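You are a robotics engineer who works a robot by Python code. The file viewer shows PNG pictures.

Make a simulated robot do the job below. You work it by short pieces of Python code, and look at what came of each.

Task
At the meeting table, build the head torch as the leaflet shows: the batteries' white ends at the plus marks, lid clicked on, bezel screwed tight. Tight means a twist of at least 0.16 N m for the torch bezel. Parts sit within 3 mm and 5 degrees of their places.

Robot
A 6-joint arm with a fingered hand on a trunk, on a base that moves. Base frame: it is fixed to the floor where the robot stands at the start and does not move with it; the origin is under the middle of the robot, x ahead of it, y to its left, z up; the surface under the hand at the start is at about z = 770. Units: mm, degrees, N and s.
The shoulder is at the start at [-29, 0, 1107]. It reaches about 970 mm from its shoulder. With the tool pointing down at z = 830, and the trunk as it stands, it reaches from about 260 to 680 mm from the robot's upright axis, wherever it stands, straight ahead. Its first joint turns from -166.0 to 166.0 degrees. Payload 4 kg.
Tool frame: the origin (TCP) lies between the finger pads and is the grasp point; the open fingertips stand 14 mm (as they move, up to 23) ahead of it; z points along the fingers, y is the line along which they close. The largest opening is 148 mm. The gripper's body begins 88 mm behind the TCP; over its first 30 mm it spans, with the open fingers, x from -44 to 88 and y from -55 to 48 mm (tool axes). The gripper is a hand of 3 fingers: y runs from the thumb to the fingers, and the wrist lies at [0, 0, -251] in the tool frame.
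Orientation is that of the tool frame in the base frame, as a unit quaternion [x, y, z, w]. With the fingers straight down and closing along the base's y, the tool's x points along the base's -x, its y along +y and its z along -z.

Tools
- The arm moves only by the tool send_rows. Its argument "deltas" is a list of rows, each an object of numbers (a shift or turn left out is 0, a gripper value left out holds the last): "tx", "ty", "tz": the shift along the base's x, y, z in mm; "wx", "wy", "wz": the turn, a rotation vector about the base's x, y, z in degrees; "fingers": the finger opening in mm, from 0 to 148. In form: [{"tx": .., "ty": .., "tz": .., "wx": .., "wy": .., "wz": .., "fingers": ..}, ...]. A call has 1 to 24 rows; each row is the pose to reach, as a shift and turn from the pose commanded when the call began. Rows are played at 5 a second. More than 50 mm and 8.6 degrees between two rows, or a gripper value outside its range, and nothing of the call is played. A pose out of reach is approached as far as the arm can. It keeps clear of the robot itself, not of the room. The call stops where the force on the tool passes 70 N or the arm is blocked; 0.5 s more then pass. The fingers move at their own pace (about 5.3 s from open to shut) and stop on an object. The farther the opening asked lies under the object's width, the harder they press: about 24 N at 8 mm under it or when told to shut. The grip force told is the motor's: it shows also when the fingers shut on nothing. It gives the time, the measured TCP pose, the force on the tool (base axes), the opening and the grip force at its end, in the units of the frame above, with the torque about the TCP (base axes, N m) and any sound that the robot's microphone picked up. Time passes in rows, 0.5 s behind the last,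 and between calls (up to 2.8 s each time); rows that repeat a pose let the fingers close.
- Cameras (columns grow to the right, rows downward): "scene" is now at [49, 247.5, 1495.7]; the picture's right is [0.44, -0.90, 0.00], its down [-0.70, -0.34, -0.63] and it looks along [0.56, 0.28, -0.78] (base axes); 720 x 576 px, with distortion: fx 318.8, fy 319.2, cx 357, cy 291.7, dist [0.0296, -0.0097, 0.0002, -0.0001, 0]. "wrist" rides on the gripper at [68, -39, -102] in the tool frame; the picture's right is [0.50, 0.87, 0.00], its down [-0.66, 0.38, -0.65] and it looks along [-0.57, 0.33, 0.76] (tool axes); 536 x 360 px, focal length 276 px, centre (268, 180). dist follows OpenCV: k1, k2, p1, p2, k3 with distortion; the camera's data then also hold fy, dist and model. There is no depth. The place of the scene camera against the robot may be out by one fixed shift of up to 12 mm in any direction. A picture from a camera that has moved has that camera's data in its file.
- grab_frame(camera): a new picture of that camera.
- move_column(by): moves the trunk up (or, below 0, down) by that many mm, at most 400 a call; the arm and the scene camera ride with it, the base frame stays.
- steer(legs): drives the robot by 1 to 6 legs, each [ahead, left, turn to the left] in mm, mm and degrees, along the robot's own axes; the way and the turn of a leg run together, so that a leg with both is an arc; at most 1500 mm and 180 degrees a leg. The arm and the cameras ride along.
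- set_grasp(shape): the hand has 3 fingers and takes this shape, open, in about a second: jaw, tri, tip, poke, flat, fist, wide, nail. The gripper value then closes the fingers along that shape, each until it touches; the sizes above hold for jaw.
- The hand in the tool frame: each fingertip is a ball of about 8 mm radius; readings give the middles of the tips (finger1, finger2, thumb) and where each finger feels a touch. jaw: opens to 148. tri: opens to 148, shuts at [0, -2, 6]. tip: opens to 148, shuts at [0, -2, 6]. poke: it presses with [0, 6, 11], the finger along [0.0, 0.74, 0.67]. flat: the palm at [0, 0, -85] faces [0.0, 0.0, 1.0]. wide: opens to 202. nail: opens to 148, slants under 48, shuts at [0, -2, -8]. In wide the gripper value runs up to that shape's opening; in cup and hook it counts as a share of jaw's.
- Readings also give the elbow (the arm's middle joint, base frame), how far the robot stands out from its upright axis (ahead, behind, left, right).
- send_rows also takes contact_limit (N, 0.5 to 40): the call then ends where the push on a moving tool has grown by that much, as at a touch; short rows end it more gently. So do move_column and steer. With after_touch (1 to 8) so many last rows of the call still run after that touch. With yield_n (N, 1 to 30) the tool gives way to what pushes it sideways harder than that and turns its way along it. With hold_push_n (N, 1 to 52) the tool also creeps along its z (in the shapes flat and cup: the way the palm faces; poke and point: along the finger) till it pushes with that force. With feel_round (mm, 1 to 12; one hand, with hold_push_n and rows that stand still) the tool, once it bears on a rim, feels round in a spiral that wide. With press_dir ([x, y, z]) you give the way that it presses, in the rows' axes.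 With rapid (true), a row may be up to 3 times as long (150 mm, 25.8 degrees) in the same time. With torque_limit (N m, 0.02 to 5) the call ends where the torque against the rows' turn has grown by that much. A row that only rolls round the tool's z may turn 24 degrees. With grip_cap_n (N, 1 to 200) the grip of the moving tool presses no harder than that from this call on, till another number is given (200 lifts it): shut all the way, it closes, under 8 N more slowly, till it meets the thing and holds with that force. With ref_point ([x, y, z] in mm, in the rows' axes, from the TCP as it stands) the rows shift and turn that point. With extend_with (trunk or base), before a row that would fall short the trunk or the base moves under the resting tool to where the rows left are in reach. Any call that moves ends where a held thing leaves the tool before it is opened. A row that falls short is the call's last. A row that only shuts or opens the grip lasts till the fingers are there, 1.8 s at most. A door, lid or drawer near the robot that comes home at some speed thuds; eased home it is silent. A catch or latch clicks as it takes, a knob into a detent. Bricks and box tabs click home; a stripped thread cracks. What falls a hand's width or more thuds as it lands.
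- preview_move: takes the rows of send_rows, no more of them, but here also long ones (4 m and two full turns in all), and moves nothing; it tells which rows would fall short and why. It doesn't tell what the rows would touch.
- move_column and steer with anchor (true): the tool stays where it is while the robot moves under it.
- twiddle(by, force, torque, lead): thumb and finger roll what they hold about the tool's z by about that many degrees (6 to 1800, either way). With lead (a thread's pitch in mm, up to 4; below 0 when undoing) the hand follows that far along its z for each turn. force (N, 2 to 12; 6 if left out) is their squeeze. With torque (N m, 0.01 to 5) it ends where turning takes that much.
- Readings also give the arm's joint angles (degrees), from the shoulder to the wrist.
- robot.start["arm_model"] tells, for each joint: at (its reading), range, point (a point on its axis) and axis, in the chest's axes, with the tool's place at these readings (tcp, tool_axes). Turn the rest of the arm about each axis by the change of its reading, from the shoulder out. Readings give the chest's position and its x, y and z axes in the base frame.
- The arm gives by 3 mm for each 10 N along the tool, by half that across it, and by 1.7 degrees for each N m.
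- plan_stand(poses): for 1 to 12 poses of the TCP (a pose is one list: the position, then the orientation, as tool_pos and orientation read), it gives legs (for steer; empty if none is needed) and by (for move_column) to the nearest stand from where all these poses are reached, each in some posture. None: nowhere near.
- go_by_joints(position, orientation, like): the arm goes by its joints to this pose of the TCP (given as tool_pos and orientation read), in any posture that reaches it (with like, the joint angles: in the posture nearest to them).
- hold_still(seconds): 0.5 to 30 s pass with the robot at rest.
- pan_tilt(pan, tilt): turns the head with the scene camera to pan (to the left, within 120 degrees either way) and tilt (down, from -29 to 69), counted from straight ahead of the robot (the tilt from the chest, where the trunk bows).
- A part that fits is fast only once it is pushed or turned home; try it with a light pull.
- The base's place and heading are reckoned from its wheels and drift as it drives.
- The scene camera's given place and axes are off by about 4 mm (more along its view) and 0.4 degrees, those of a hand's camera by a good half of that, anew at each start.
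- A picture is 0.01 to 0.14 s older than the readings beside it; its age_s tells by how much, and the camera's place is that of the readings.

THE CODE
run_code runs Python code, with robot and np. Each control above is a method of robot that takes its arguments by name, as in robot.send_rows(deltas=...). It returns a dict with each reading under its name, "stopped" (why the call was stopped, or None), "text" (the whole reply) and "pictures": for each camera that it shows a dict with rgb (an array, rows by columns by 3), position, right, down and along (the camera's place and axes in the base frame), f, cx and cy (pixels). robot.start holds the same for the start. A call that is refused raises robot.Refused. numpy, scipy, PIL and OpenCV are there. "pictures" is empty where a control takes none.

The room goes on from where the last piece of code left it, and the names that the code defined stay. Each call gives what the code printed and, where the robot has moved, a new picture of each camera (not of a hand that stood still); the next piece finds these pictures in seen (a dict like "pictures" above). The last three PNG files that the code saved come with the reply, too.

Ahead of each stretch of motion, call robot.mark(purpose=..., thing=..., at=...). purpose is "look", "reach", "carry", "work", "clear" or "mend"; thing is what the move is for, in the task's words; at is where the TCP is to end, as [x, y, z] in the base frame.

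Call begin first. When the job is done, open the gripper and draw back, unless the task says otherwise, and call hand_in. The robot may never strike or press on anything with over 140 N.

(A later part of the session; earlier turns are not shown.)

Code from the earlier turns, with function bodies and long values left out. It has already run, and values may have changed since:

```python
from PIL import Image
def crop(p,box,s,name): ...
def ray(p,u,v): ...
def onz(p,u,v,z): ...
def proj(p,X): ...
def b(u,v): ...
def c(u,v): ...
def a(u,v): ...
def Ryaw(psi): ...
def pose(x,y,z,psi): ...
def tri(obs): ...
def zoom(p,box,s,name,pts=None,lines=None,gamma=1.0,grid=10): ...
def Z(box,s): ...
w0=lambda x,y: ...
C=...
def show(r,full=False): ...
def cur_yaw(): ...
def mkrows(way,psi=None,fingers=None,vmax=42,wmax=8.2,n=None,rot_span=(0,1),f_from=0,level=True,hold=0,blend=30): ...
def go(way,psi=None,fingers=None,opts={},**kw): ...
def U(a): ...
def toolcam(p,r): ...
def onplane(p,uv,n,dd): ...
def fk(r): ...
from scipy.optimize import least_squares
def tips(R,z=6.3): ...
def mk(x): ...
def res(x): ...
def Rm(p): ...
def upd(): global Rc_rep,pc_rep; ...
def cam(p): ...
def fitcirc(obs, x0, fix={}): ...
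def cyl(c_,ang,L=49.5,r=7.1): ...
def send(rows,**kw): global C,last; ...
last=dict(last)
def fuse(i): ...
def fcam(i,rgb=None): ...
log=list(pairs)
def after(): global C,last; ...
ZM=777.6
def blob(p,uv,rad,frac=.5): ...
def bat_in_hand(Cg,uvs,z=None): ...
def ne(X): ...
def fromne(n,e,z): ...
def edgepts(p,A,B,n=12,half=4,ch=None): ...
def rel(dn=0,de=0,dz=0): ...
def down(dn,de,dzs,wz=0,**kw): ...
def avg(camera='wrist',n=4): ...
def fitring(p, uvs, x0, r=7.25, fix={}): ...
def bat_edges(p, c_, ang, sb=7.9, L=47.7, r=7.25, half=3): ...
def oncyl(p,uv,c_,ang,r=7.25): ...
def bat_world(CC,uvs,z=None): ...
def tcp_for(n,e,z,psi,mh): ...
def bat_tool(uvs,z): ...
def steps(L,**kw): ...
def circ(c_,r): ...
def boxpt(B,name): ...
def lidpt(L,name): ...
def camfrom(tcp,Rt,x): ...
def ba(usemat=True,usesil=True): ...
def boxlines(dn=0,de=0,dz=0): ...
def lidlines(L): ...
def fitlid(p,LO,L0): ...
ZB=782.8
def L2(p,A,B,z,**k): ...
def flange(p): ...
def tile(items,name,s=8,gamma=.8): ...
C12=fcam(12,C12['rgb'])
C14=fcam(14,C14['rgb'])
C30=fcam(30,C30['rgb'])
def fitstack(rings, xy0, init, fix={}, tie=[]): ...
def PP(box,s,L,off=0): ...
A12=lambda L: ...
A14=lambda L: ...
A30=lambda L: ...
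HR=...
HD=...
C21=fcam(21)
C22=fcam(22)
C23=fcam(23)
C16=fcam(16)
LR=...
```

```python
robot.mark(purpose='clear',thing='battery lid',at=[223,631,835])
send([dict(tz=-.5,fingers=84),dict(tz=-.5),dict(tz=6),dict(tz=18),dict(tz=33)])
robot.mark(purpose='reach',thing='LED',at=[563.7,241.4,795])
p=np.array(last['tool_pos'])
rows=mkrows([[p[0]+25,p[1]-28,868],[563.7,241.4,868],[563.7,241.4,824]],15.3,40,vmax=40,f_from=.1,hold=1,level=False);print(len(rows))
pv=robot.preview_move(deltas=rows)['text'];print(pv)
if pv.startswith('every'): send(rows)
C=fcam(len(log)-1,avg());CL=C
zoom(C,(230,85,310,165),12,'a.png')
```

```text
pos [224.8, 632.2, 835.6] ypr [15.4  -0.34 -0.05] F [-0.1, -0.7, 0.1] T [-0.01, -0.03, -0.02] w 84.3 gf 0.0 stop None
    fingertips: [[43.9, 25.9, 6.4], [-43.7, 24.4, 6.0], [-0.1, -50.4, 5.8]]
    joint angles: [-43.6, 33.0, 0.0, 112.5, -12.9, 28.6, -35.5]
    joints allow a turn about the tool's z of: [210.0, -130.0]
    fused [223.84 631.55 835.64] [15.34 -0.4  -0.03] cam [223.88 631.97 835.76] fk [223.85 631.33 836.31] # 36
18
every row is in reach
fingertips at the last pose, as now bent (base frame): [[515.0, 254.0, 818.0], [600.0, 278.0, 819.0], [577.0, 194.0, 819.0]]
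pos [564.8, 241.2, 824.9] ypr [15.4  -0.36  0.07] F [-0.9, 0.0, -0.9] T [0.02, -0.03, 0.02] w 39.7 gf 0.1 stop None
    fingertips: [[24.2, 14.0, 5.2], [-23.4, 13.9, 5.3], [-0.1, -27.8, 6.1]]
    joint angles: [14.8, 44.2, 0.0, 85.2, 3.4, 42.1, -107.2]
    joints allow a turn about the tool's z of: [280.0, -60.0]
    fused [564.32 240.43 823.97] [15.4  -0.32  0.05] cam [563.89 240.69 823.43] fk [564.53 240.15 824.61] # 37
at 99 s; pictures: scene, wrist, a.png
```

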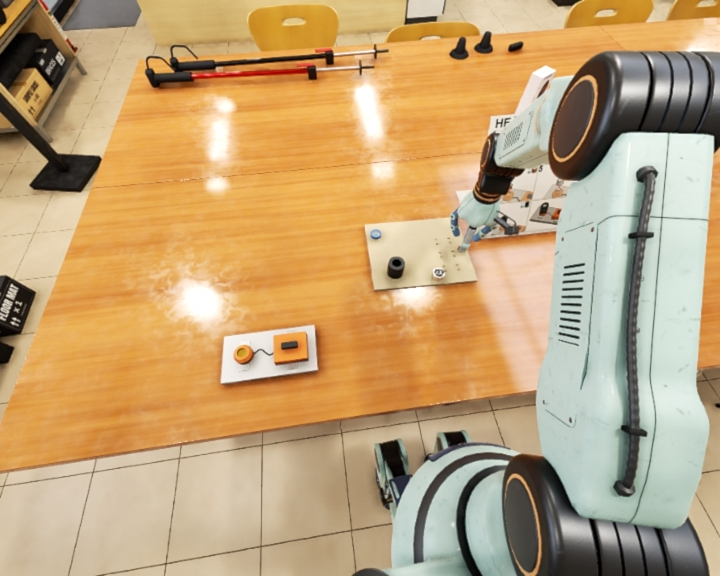

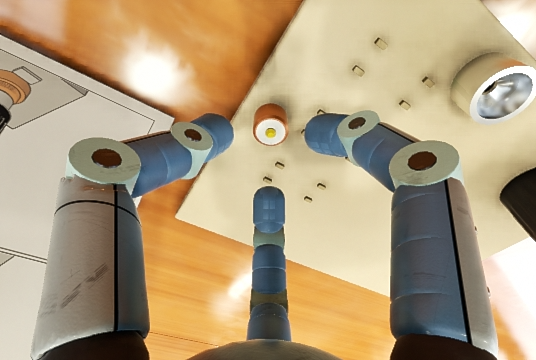

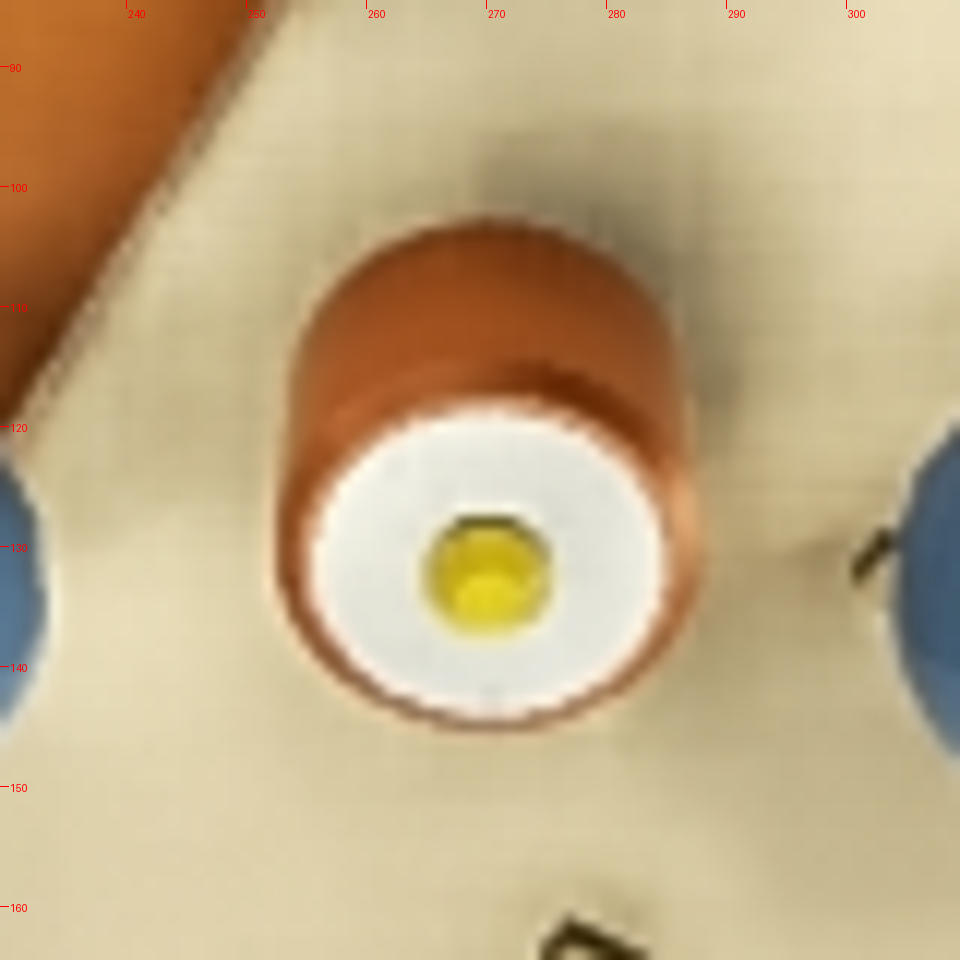

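```python
AL=lambda L:(CL,PP((230,85),12,L))
LR2=dict(white=[AL([(308,560),(360,452),(490,404),(620,452),(670,562),(618,672),(490,718),(360,670)])],
 cop=[AL([(273,555),(335,672),(490,734),(650,668),(707,555)])],base=[AL([(300,335),(370,250),(490,215),(610,250),(675,330)])])
lxy,LD=fitstack(LR2,[564,241],dict(white=(793,8),cop=(792,9.5),base=(ZM,9.5)),fix={('base',0):ZM+.3},tie=[(('cop',1),('base',1))])
rows=mkrows([[lxy[0],lxy[1],793.8]],None,vmax=10,level=False)
rows+=[dict(rows[-1])]+[dict(rows[-1],fingers=12) for i in range(3)]
send(rows,grip_cap_n=8)
C=fcam(len(log)-1,avg());Cg=C;ig=len(log)-1
zoom(C,(225,110,315,200),11,'a.png')
```

```text
xy [563.58 240.95] ne [607.04  84.76] {'white': array([793.05,   8.28]), 'cop': array([791.76,   9.94]), 'base': array([777.9 ,   9.94])} rms 0.09
pos [563.5, 243.0, 794.9] ypr [15.29 -0.47  0.05] F [-0.2, 0.8, 0.3] T [0.01, 0.01, 0.03] w 18.6 gf 6.8 stop None
    mean force: [0.29, -0.03, -0.02]
    fingertips: [[13.1, 7.4, 5.5], [-12.9, 7.3, 5.0], [0.0, -16.9, 4.6]]
    touch: [[8.8, 4.3, 5.3], [-7.8, 5.4, 5.0], [1.0, -11.0, 5.4]]
    joint angles: [14.5, 47.2, 0.0, 84.9, 3.5, 39.3, -107.1]
    joints allow a turn about the tool's z of: [280.0, -60.0]
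    fused [563.54 242.8  794.86] [15.36 -0.38 -0.01] cam [563.71 244.03 795.16] fk [563.71 242.11 795.48] # 38
at 102 s; pictures: scene, wrist, a.png
```

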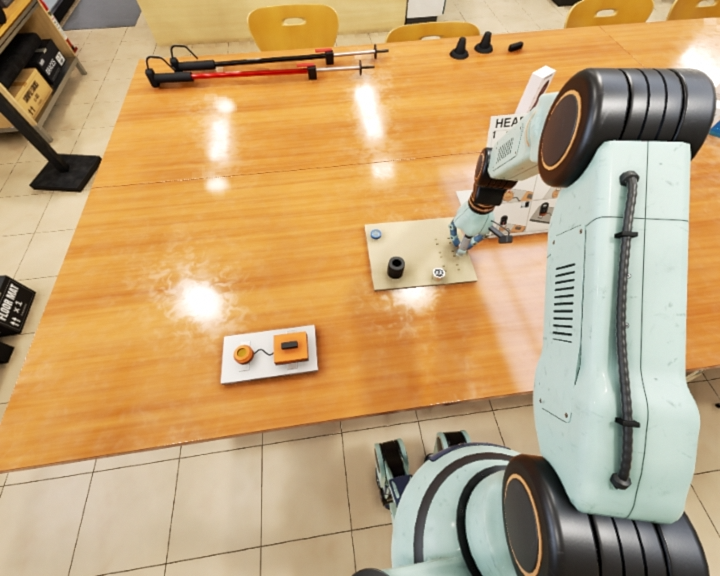

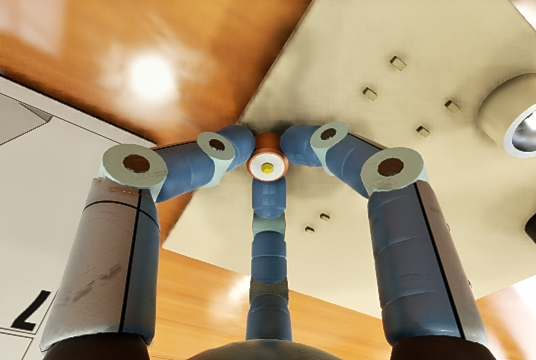

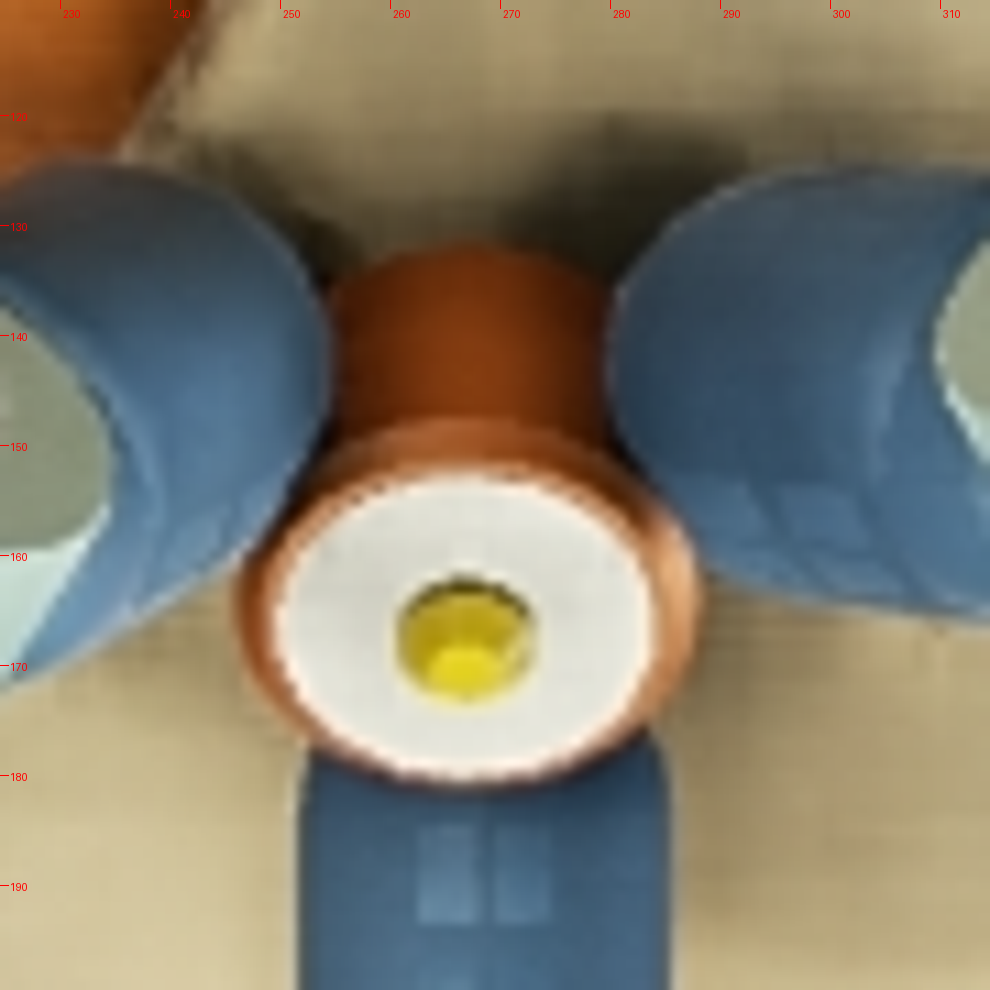

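```python
AG=lambda L:(Cg,PP((225,110),11,L))
x,e=fitcirc([AG([(272,622),(330,515),(465,474),(600,515),(659,630),(600,738),(465,783),(325,733)])],[563,242,793,8.3],{3:8.28});print(x,e,Cg['Rt'].T@(x[:3]-Cg['tcp']))
x,e=fitcirc([AG([(272,622),(330,515),(465,474),(600,515),(659,630),(600,738),(465,783),(325,733)])],[563,242,793,8.3],{2:793.05});print(x,e,Cg['Rt'].T@(x[:3]-Cg['tcp']))
x2,e=fitcirc([AG([(350,275),(410,248),(470,241),(540,252),(600,287)])],[563,242,778,9.9],{2:777.9,3:9.94});mled=Cg['Rt'].T@(x2[:3]-Cg['tcp']);print(x2,e,mled)
t=tcp_for(382.3,657.2,806.4+24,15.3,mled);print(t)
robot.mark(purpose='carry',thing='LED into the lamp head',at=[float(t[0]),float(t[1]),820])
p=np.array(last['tool_pos'])
rows=mkrows([[p[0],p[1],875],[t[0],t[1],875],t],None,vmax=42,hold=1,blend=26,level=False);print(len(rows))
pv=robot.preview_move(deltas=rows)['text'];print(pv)
if pv.startswith('every'): send(rows)
C=fcam(len(log)-1,avg());CH=C;iH=len(log)-1
zoom(C,(215,75,320,195),9,'a.png')
```

```text
[564.11 242.32 794.85   8.28] 0.15357925779545684 [-0.42 -0.61  0.02]
[565.14 243.33 793.05   8.43] 0.15357925779530127 [-1.66  0.08  1.82]
[565.02 243.08 777.9    9.94] 0.21831331894576 [-1.38 -0.12 16.97]
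[195.25 734.2  847.37]
21
every row is in reach
fingertips at the last pose, as now bent (base frame): [[180.0, 737.0, 841.0], [205.0, 744.0, 842.0], [199.0, 717.0, 842.0]]
pos [194.0, 734.0, 848.8] ypr [15.29 -0.47  0.05] F [-0.3, -0.2, -0.7] T [0.02, -0.01, 0.02] w 17.7 gf 8.4 stop None
    fingertips: [[13.1, 7.4, 5.5], [-12.9, 7.3, 5.0], [-0.8, -17.2, 5.4]]
    touch: [[8.6, 2.9, 5.6], [-7.4, 3.6, 4.5], [1.2, -11.4, 6.0]]
    joint angles: [-52.1, 40.1, 0.0, 95.6, -11.2, 39.4, -29.6]
    joints allow a turn about the tool's z of: [200.0, -140.0]
    fused [193.24 733.01 847.64] [15.35 -0.45 -0.03] cam [192.89 733.81 847.14] fk [193.49 732.3  847.95] # 39
at 106 s; pictures: scene, wrist, a.png
```

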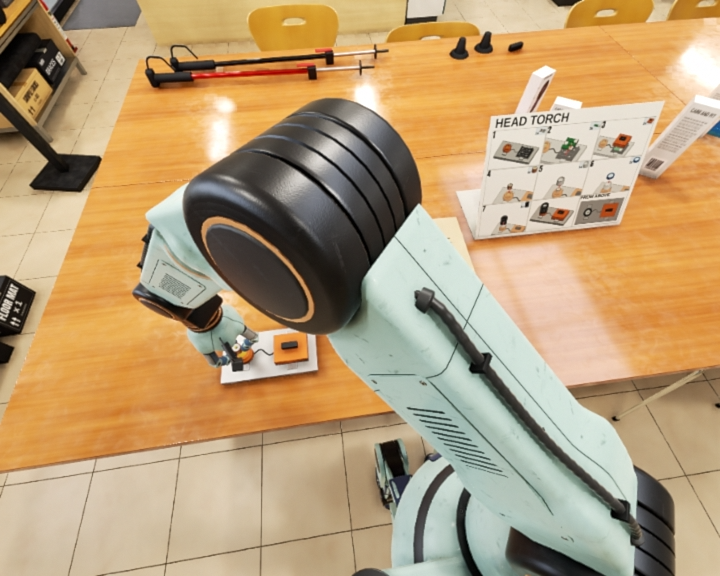

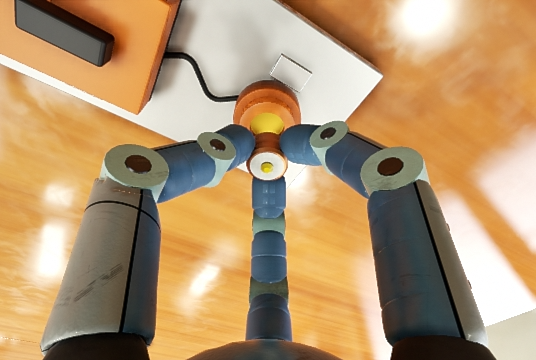

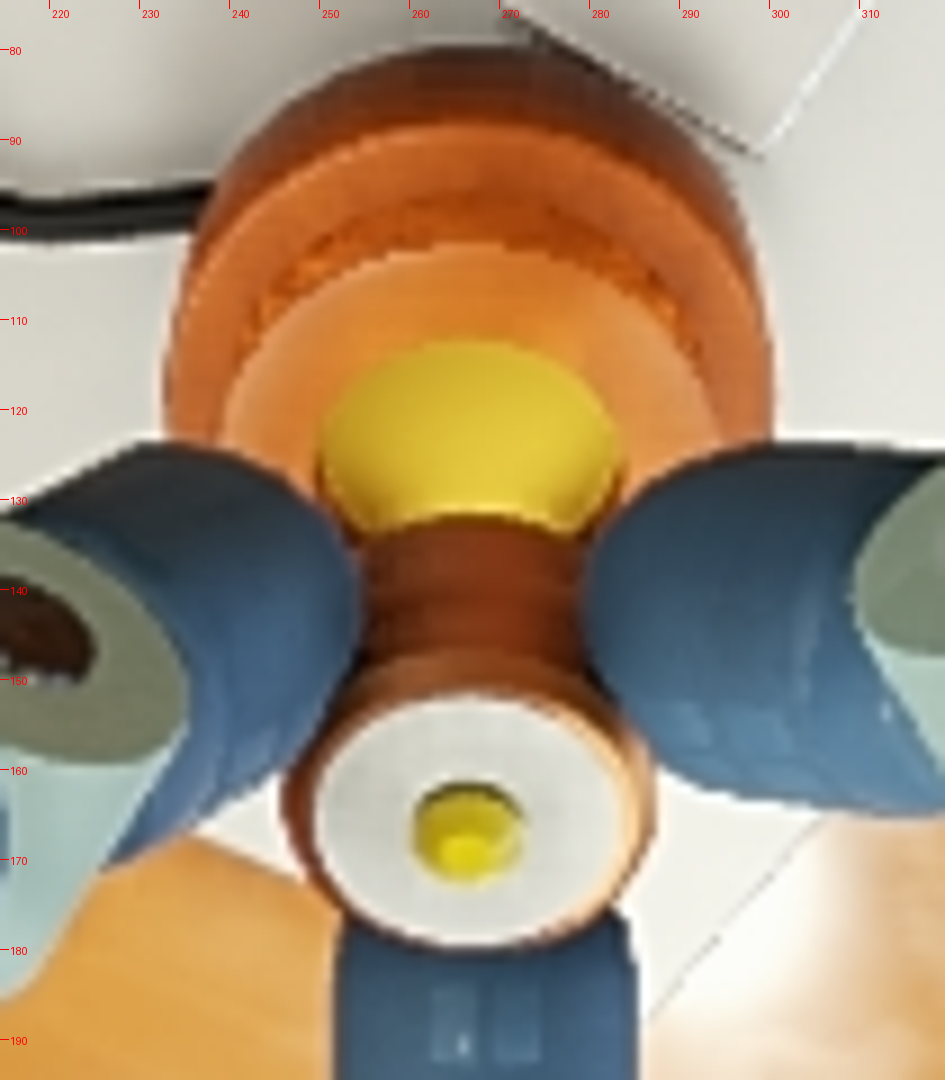

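```python
AH=lambda L:(CH,PP((215,75),9,L))
HN=dict(hole=AH([(316,462),(365,375),(468,338),(572,375),(622,468)]),neck=AH([(222,425),(300,305),(468,242),(640,305),(720,430)]),sh=AH([(162,400),(195,275),(300,168),(468,122),(640,168),(745,278),(776,405)]),base=AH([(250,145),(330,78),(465,43),(640,100),(705,165)]))
HR2={k:v+([HN[k]] if k in HN else []) for k,v in HR.items()}
hxy,HD=fitstack(HR2,[196,735],HD,tie=[(('hole',0),('neck',0)),(('hole',1),('floor',1)),(('sh',1),('base',1))])
h1,H1=fitstack({k:[v] for k,v in HN.items()},[196,735],HD,fix={('hole',0):HD['hole'][0]},tie=[(('hole',0),('neck',0)),(('sh',1),('base',1))])
mled=np.array([-.9,-.4,16.2])
d=np.r_[h1,HD['hole'][0]+2.5]-(C['tcp']+C['Rt']@mled);print(d)
d[:2]*=.7
send([dict(tx=d[0]*f,ty=d[1]*f,tz=d[2]*g) for f,g in((.5,.2),(1,.5),(1,.78),(1,.95),(1,1))])
C=fcam(len(log)-1,avg())
def headlines(xy,D): return [circ([xy[0],xy[1],D[k][0]],D[k][1]) for k in('hole','neck','sh')]
zoom(C,(215,85,320,195),9,'a.png',lines=headlines(h1,H1))
print('led',C['tcp']+C['Rt']@mled)
```

```text
xy [196.49 734.42] ne [382.17 657.21] {'hole': array([806.53,  10.08]), 'floor': array([801.06,  10.08]), 'neck': array([806.53,  16.27]), 'sh': array([798.18,  20.38]), 'base': array([785.43,  20.37])} rms 0.48
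xy [196.62 734.5 ] ne [382.32 657.26] {'hole': array([806.53,   9.99]), 'neck': array([806.53,  16.33]), 'sh': array([798.5 ,  20.56]), 'base': array([786.48,  20.56])} rms 0.23
[  2.29   1.62 -22.41]
pos [194.4, 734.5, 826.1] ypr [15.29 -0.47  0.05] F [0.8, 0.1, -0.3] T [0.0, 0.02, 0.02] w 17.7 gf 7.7 stop None
    fingertips: [[13.1, 7.4, 5.5], [-12.9, 7.3, 5.0], [-0.8, -17.2, 5.4]]
    touch: [[9.7, 3.0, 6.2], [-8.4, 3.5, 5.1], [0.3, -10.7, 6.0]]
    joint angles: [-51.6, 42.7, 0.0, 95.0, -11.6, 37.3, -29.5]
    joints allow a turn about the tool's z of: [200.0, -140.0]
    fused [195.22 733.8  825.23] [15.31 -0.43  0.02] cam [195.34 734.08 824.97] fk [196.09 733.45 825.51] # 40
led [196.31 733.68 809.04]
at 108 s; pictures: scene, wrist, a.png
```

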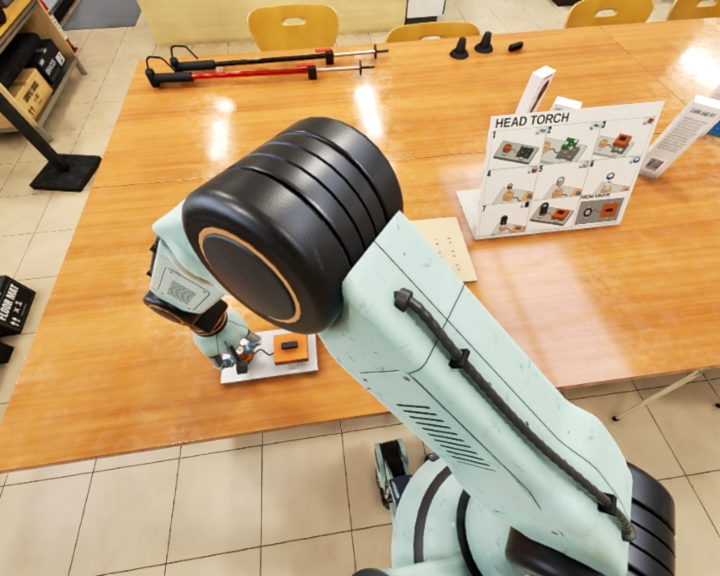

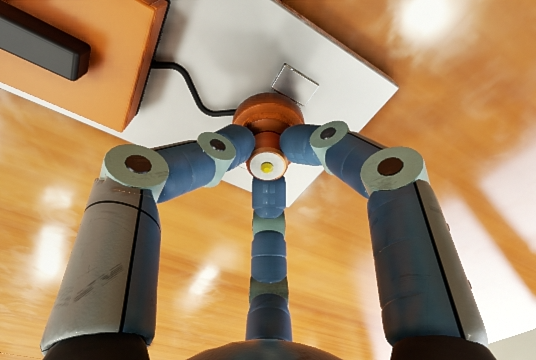

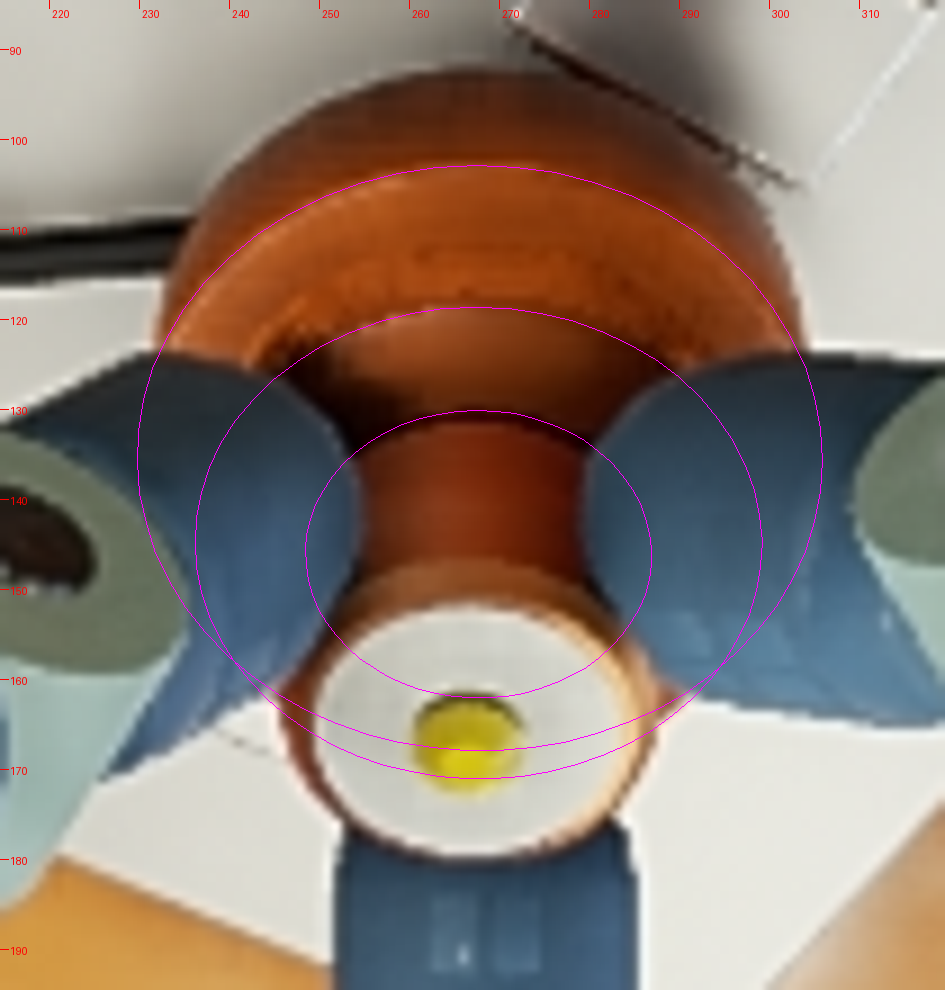

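```python
def dxy(dx,dy,dzs,**kw): return send([dict(tx=float(dx),ty=float(dy),tz=-float(z)) for z in dzs],**kw)
dxy(.1,.75,[0,1,2,3,4,5,6,7,8],contact_limit=3)
C=fcam(len(log)-1,avg())
zoom(C,(215,85,320,195),9,'a.png',lines=headlines(h1,H1),gamma=.7)
zoom(C,(215,85,320,195),9,'b.png',gamma=.7)
print('led',C['tcp']+C['Rt']@mled)
```

```text
pos [195.3, 734.8, 822.8] ypr [15.29 -0.47  0.05] F [-0.3, 0.0, 1.1] T [0.0, 0.04, 0.01] w 17.3 gf 7.8 stop stopped in row 6: the force on the tool changed by as much as was asked; the commanded pose now lies on the row's line, as far along as the tool got
    fingertips: [[13.1, 7.4, 5.5], [-12.9, 7.3, 5.0], [-0.8, -17.2, 5.4]]
    touch: [[8.7, 4.2, 7.2], [-8.6, 4.1, 4.5], [0.9, -11.4, 6.0]]
    joint angles: [-51.6, 43.1, 0.0, 94.7, -11.5, 37.2, -29.5]
    joints allow a turn about the tool's z of: [200.0, -140.0]
    stopped in row 6: the force on the tool changed by as much as was asked; the commanded pose now lies on the row's line, as far along as the tool got
    fused [195.37 735.06 822.47] [15.35 -0.46  0.02] cam [195.36 736.46 822.17] fk [195.93 734.59 823.04] # 41
led [196.47 734.96 806.28]
at 109 s; pictures: scene, wrist, a.png, b.png
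```

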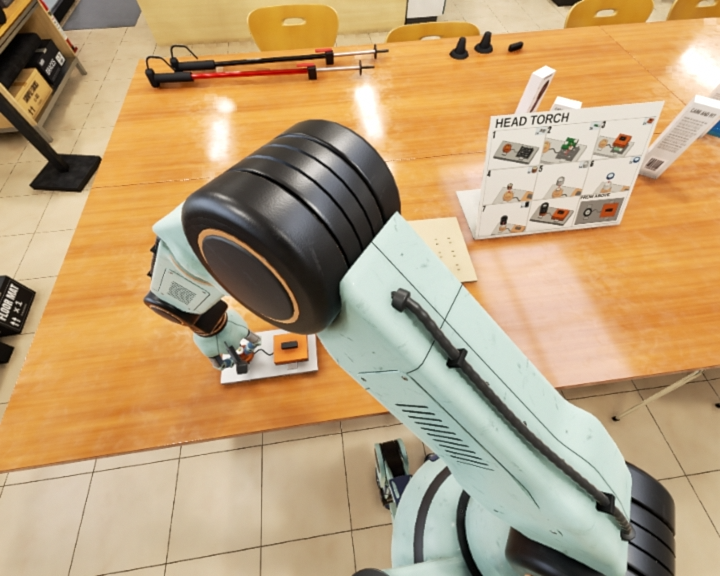

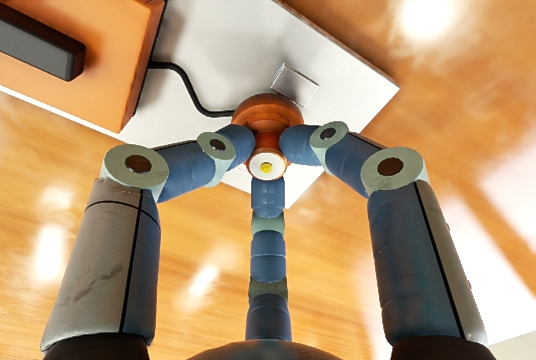

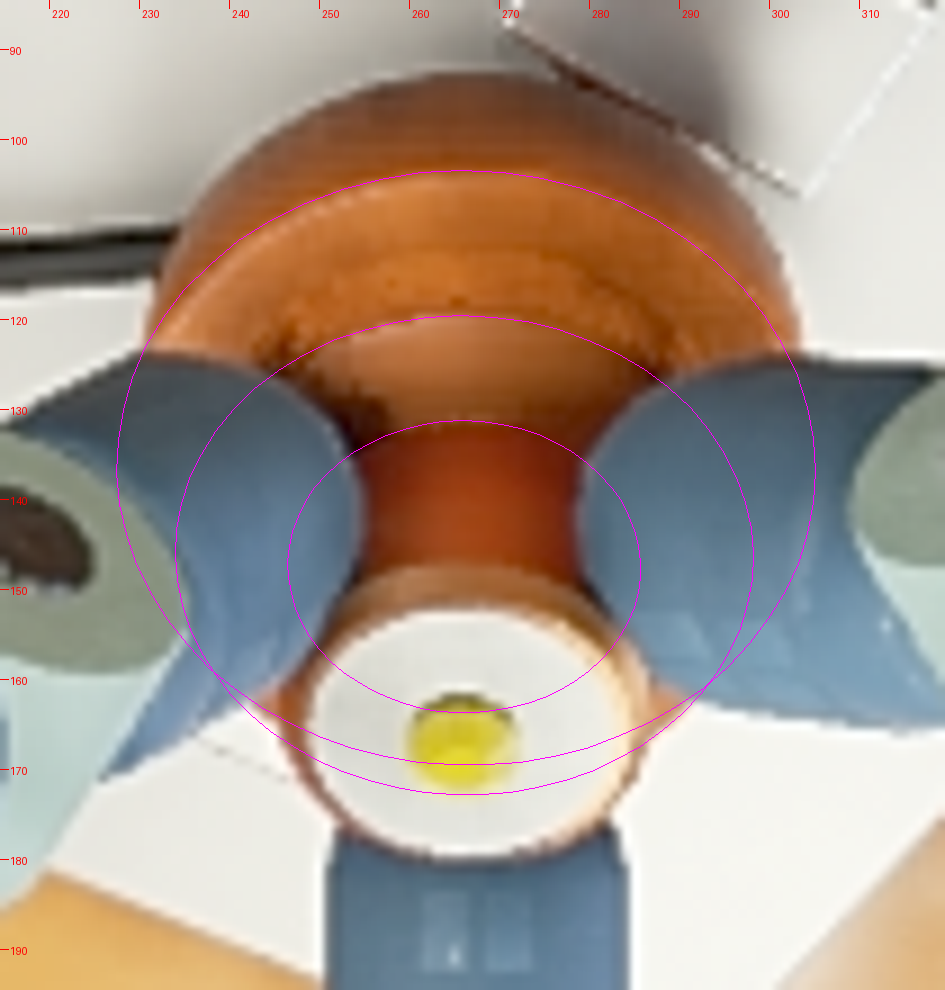

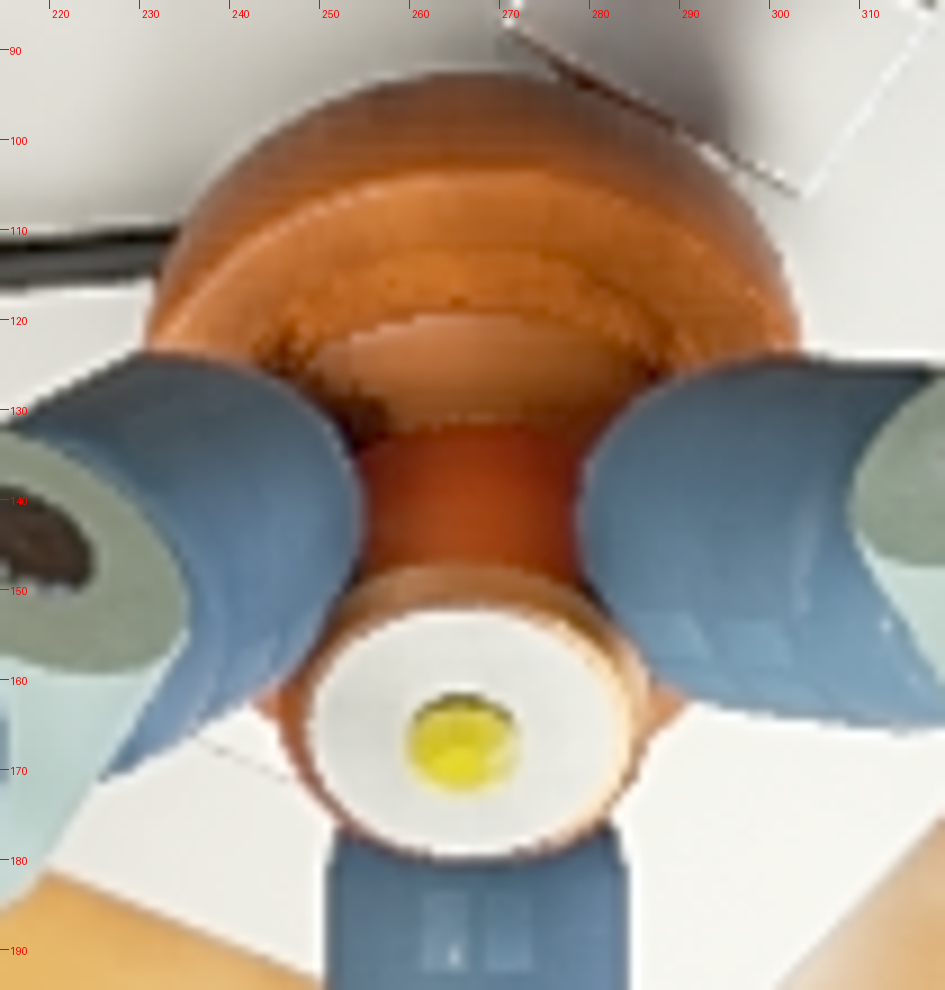

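```python
dxy(.55,-.2,[-.8,-.8,0,1,2,3,4,5],contact_limit=3.5)
C=fcam(len(log)-1,avg())
zoom(C,(215,85,320,195),9,'b.png',gamma=.7)
print('led',C['tcp']+C['Rt']@mled)
```

```text
pos [197.1, 735.9, 823.4] ypr [15.29 -0.47  0.05] F [-0.6, 0.9, 1.9] T [0.0, 0.0, 0.0] w 17.3 gf 8.0 stop stopped in row 6: the force on the tool changed by as much as was asked; the commanded pose now lies on the row's line, as far along as the tool got
    fingertips: [[13.1, 7.4, 5.5], [-12.9, 7.3, 5.0], [-0.8, -17.2, 5.4]]
    touch: [[9.3, 4.7, 6.5], [-7.4, 4.0, 5.9], [1.1, -11.5, 5.4]]
    joint angles: [-51.5, 43.1, 0.0, 94.6, -11.5, 37.2, -29.6]
    joints allow a turn about the tool's z of: [200.0, -140.0]
    stopped in row 6: the force on the tool changed by as much as was asked; the commanded pose now lies on the row's line, as far along as the tool got
    fused [196.38 735.41 823.03] [15.36 -0.4   0.03] cam [195.07 735.95 823.14] fk [197.21 734.93 823.35] # 42
led [197.46 735.31 806.84]
at 111 s; pictures: scene, wrist, b.png
```

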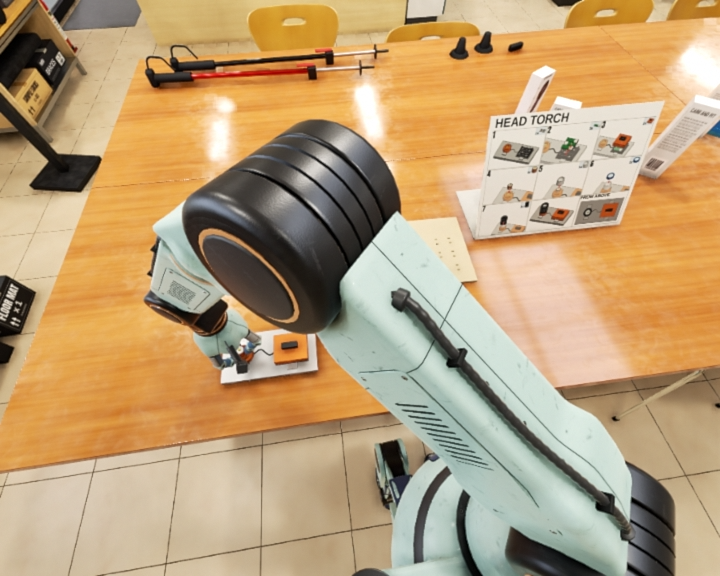

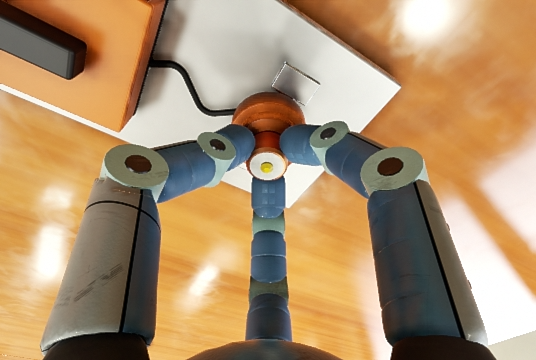

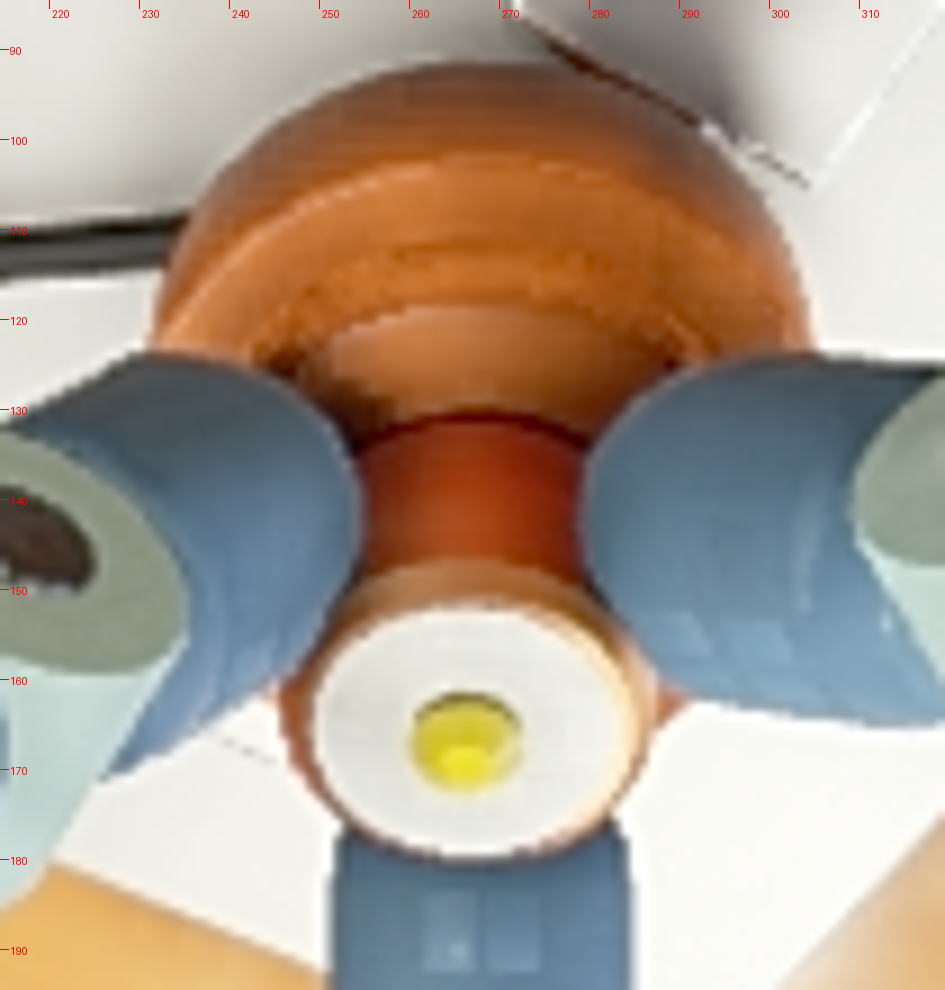

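```python
robot.mark(purpose='work',thing='seat the LED in the lamp head',at=[195.8,734.8,820])
send([dict(tx=-.7*f,ty=-.7*f) for f in (.2,.4,.6,.8,1,1,1)],hold_push_n=4)
C=fcam(len(log)-1,avg())
zoom(C,(215,85,320,195),9,'b.png',gamma=.7)
print('led',C['tcp']+C['Rt']@mled)
```

```text
pos [195.8, 735.2, 822.6] ypr [15.29 -0.48  0.17] F [1.1, -0.3, 4.2] T [0.03, 0.06, -0.02] w 17.3 gf 7.5 stop None
    mean force: [-0.17, -0.1, 3.23]
    fingertips: [[13.5, 6.9, 5.5], [-12.9, 7.3, 5.0], [-0.8, -17.2, 5.4]]
    touch: [[10.0, 3.8, 9.1], [-8.4, 3.8, 4.9], [1.3, -10.8, 5.8]]
    joint angles: [-51.6, 43.1, 0.0, 94.7, -11.5, 37.1, -29.6]
    joints allow a turn about the tool's z of: [200.0, -140.0]
    fused [195.78 735.13 822.39] [15.33 -0.43  0.1 ] cam [196.25 735.62 821.8 ] fk [196.04 734.86 823.13] # 43
led [196.86 735.04 806.19]
at 113 s; pictures: scene, wrist, b.png
```

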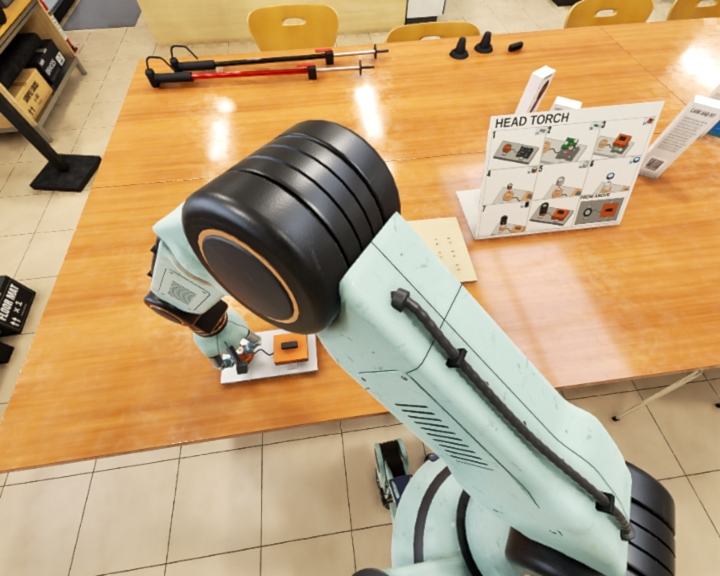

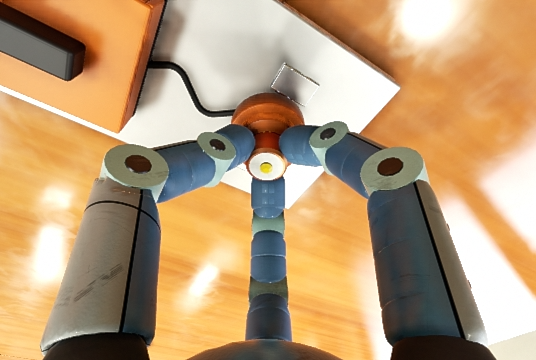

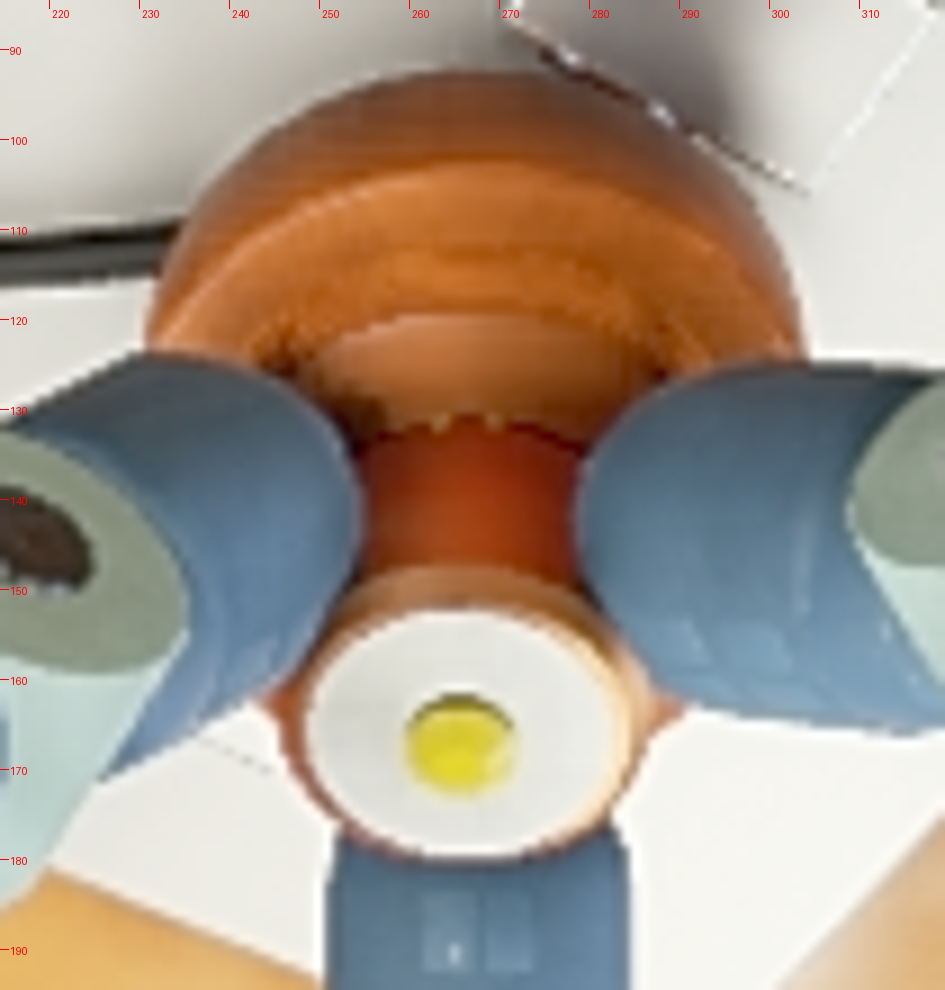

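```python
robot.mark(purpose='clear',thing='LED',at=[196,735,824])
send([dict(tx=.3,ty=.3,tz=1.2,fingers=26),dict(tx=.3,ty=.3,tz=2),dict(tx=.3,ty=.3,tz=3,fingers=32)])
C=fcam(len(log)-1,avg());CP=C
zoom(C,(215,85,320,195),9,'b.png',gamma=.7)
```

```text
pos [195.9, 734.9, 823.0] ypr [15.4  -0.47  0.05] F [0.6, 0.1, 0.4] T [0.0, 0.03, 0.04] w 31.8 gf 0.0 stop None
    fingertips: [[21.0, 11.9, 4.9], [-19.8, 10.4, 4.7], [0.5, -23.9, 6.0]]
    joint angles: [-51.6, 43.1, 0.0, 94.7, -11.6, 37.2, -29.5]
    joints allow a turn about the tool's z of: [200.0, -140.0]
    fused [195.91 734.89 822.53] [15.4  -0.42 -0.01] cam [196.37 735.37 822.25] fk [196.19 734.62 822.99] # 44
at 114 s; pictures: scene, wrist, b.png
```

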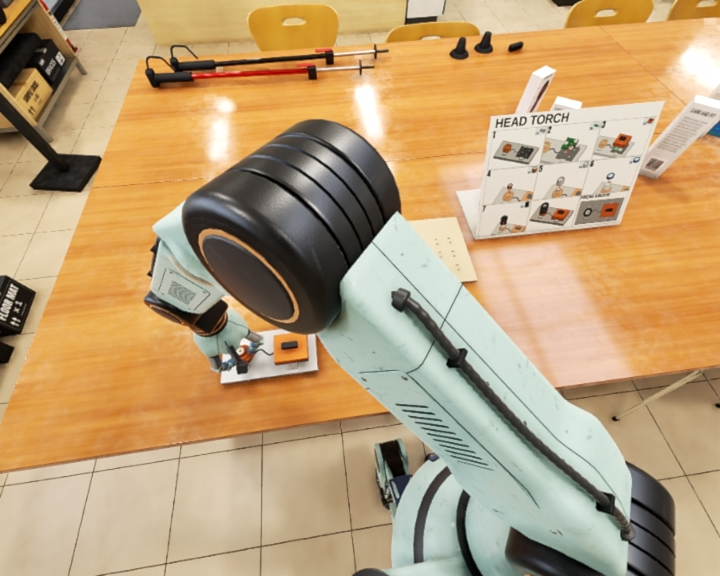

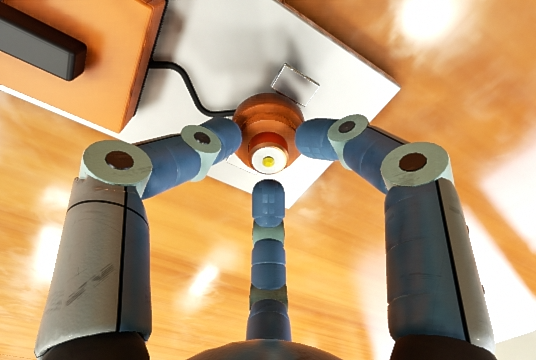

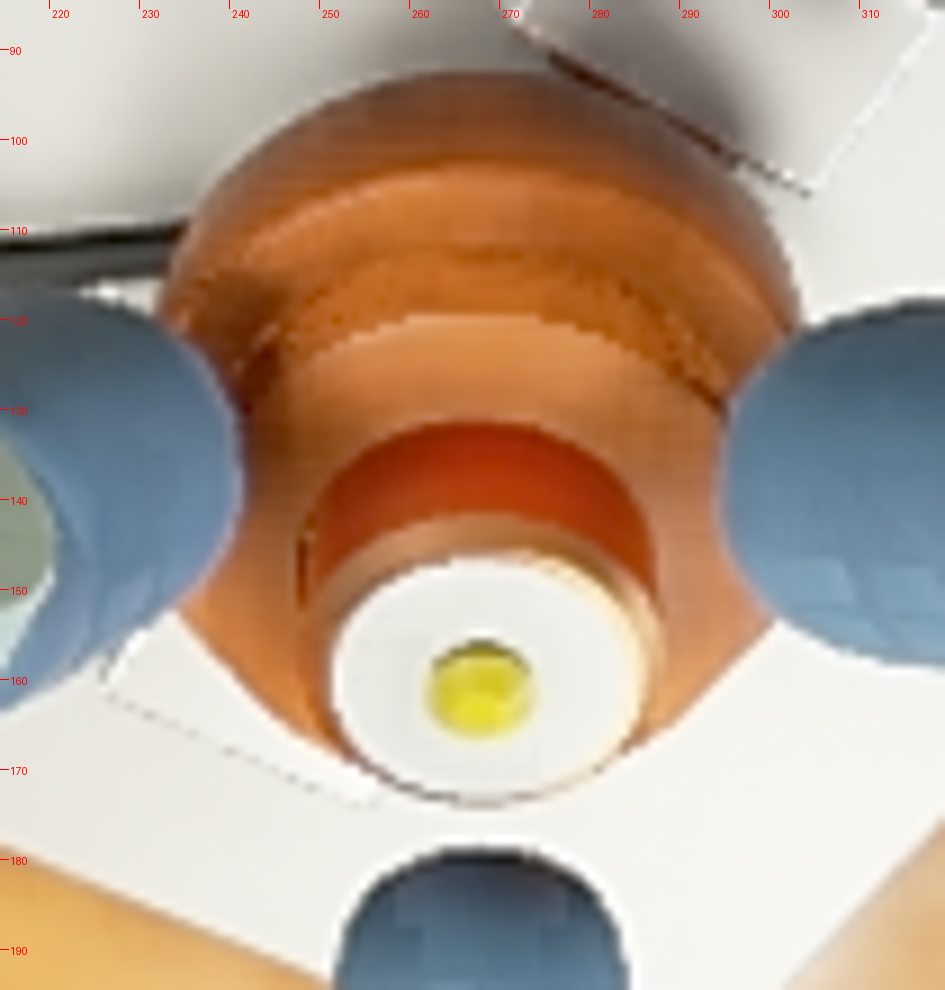

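```python
AP=lambda L:(CP,PP((215,85),9,L))
fitstack(dict(white=[AP([(330,675),(375,590),(480,556),(590,592),(636,680),(588,766),(480,801),(372,762)])],hole=[AP([(296,575),(345,468),(472,419),(605,463),(655,570)])],neck=[AP([(320,355),(470,313),(620,352),(720,680),(250,700),(330,757)])]),h1,dict(white=(816,8.3),hole=(806.5,10.2),neck=(806.5,16.3)),fix={('hole',0):807},tie=[(('hole',0),('neck',0))])
CL=fcam(37,CL['rgb']);C38=fcam(38,Cg['rgb'])
tile([(CL,(445,40,536,135)),(C38,(470,65,536,160))],'a.png',9,gamma=1)
```

```text
xy [196.3  734.69] ne [382.06 657.52] {'white': array([817.24,   8.16]), 'hole': array([807.  ,  10.08]), 'neck': array([807.  ,  16.16])} rms 0.31
at 114 s; pictures: a.png
```

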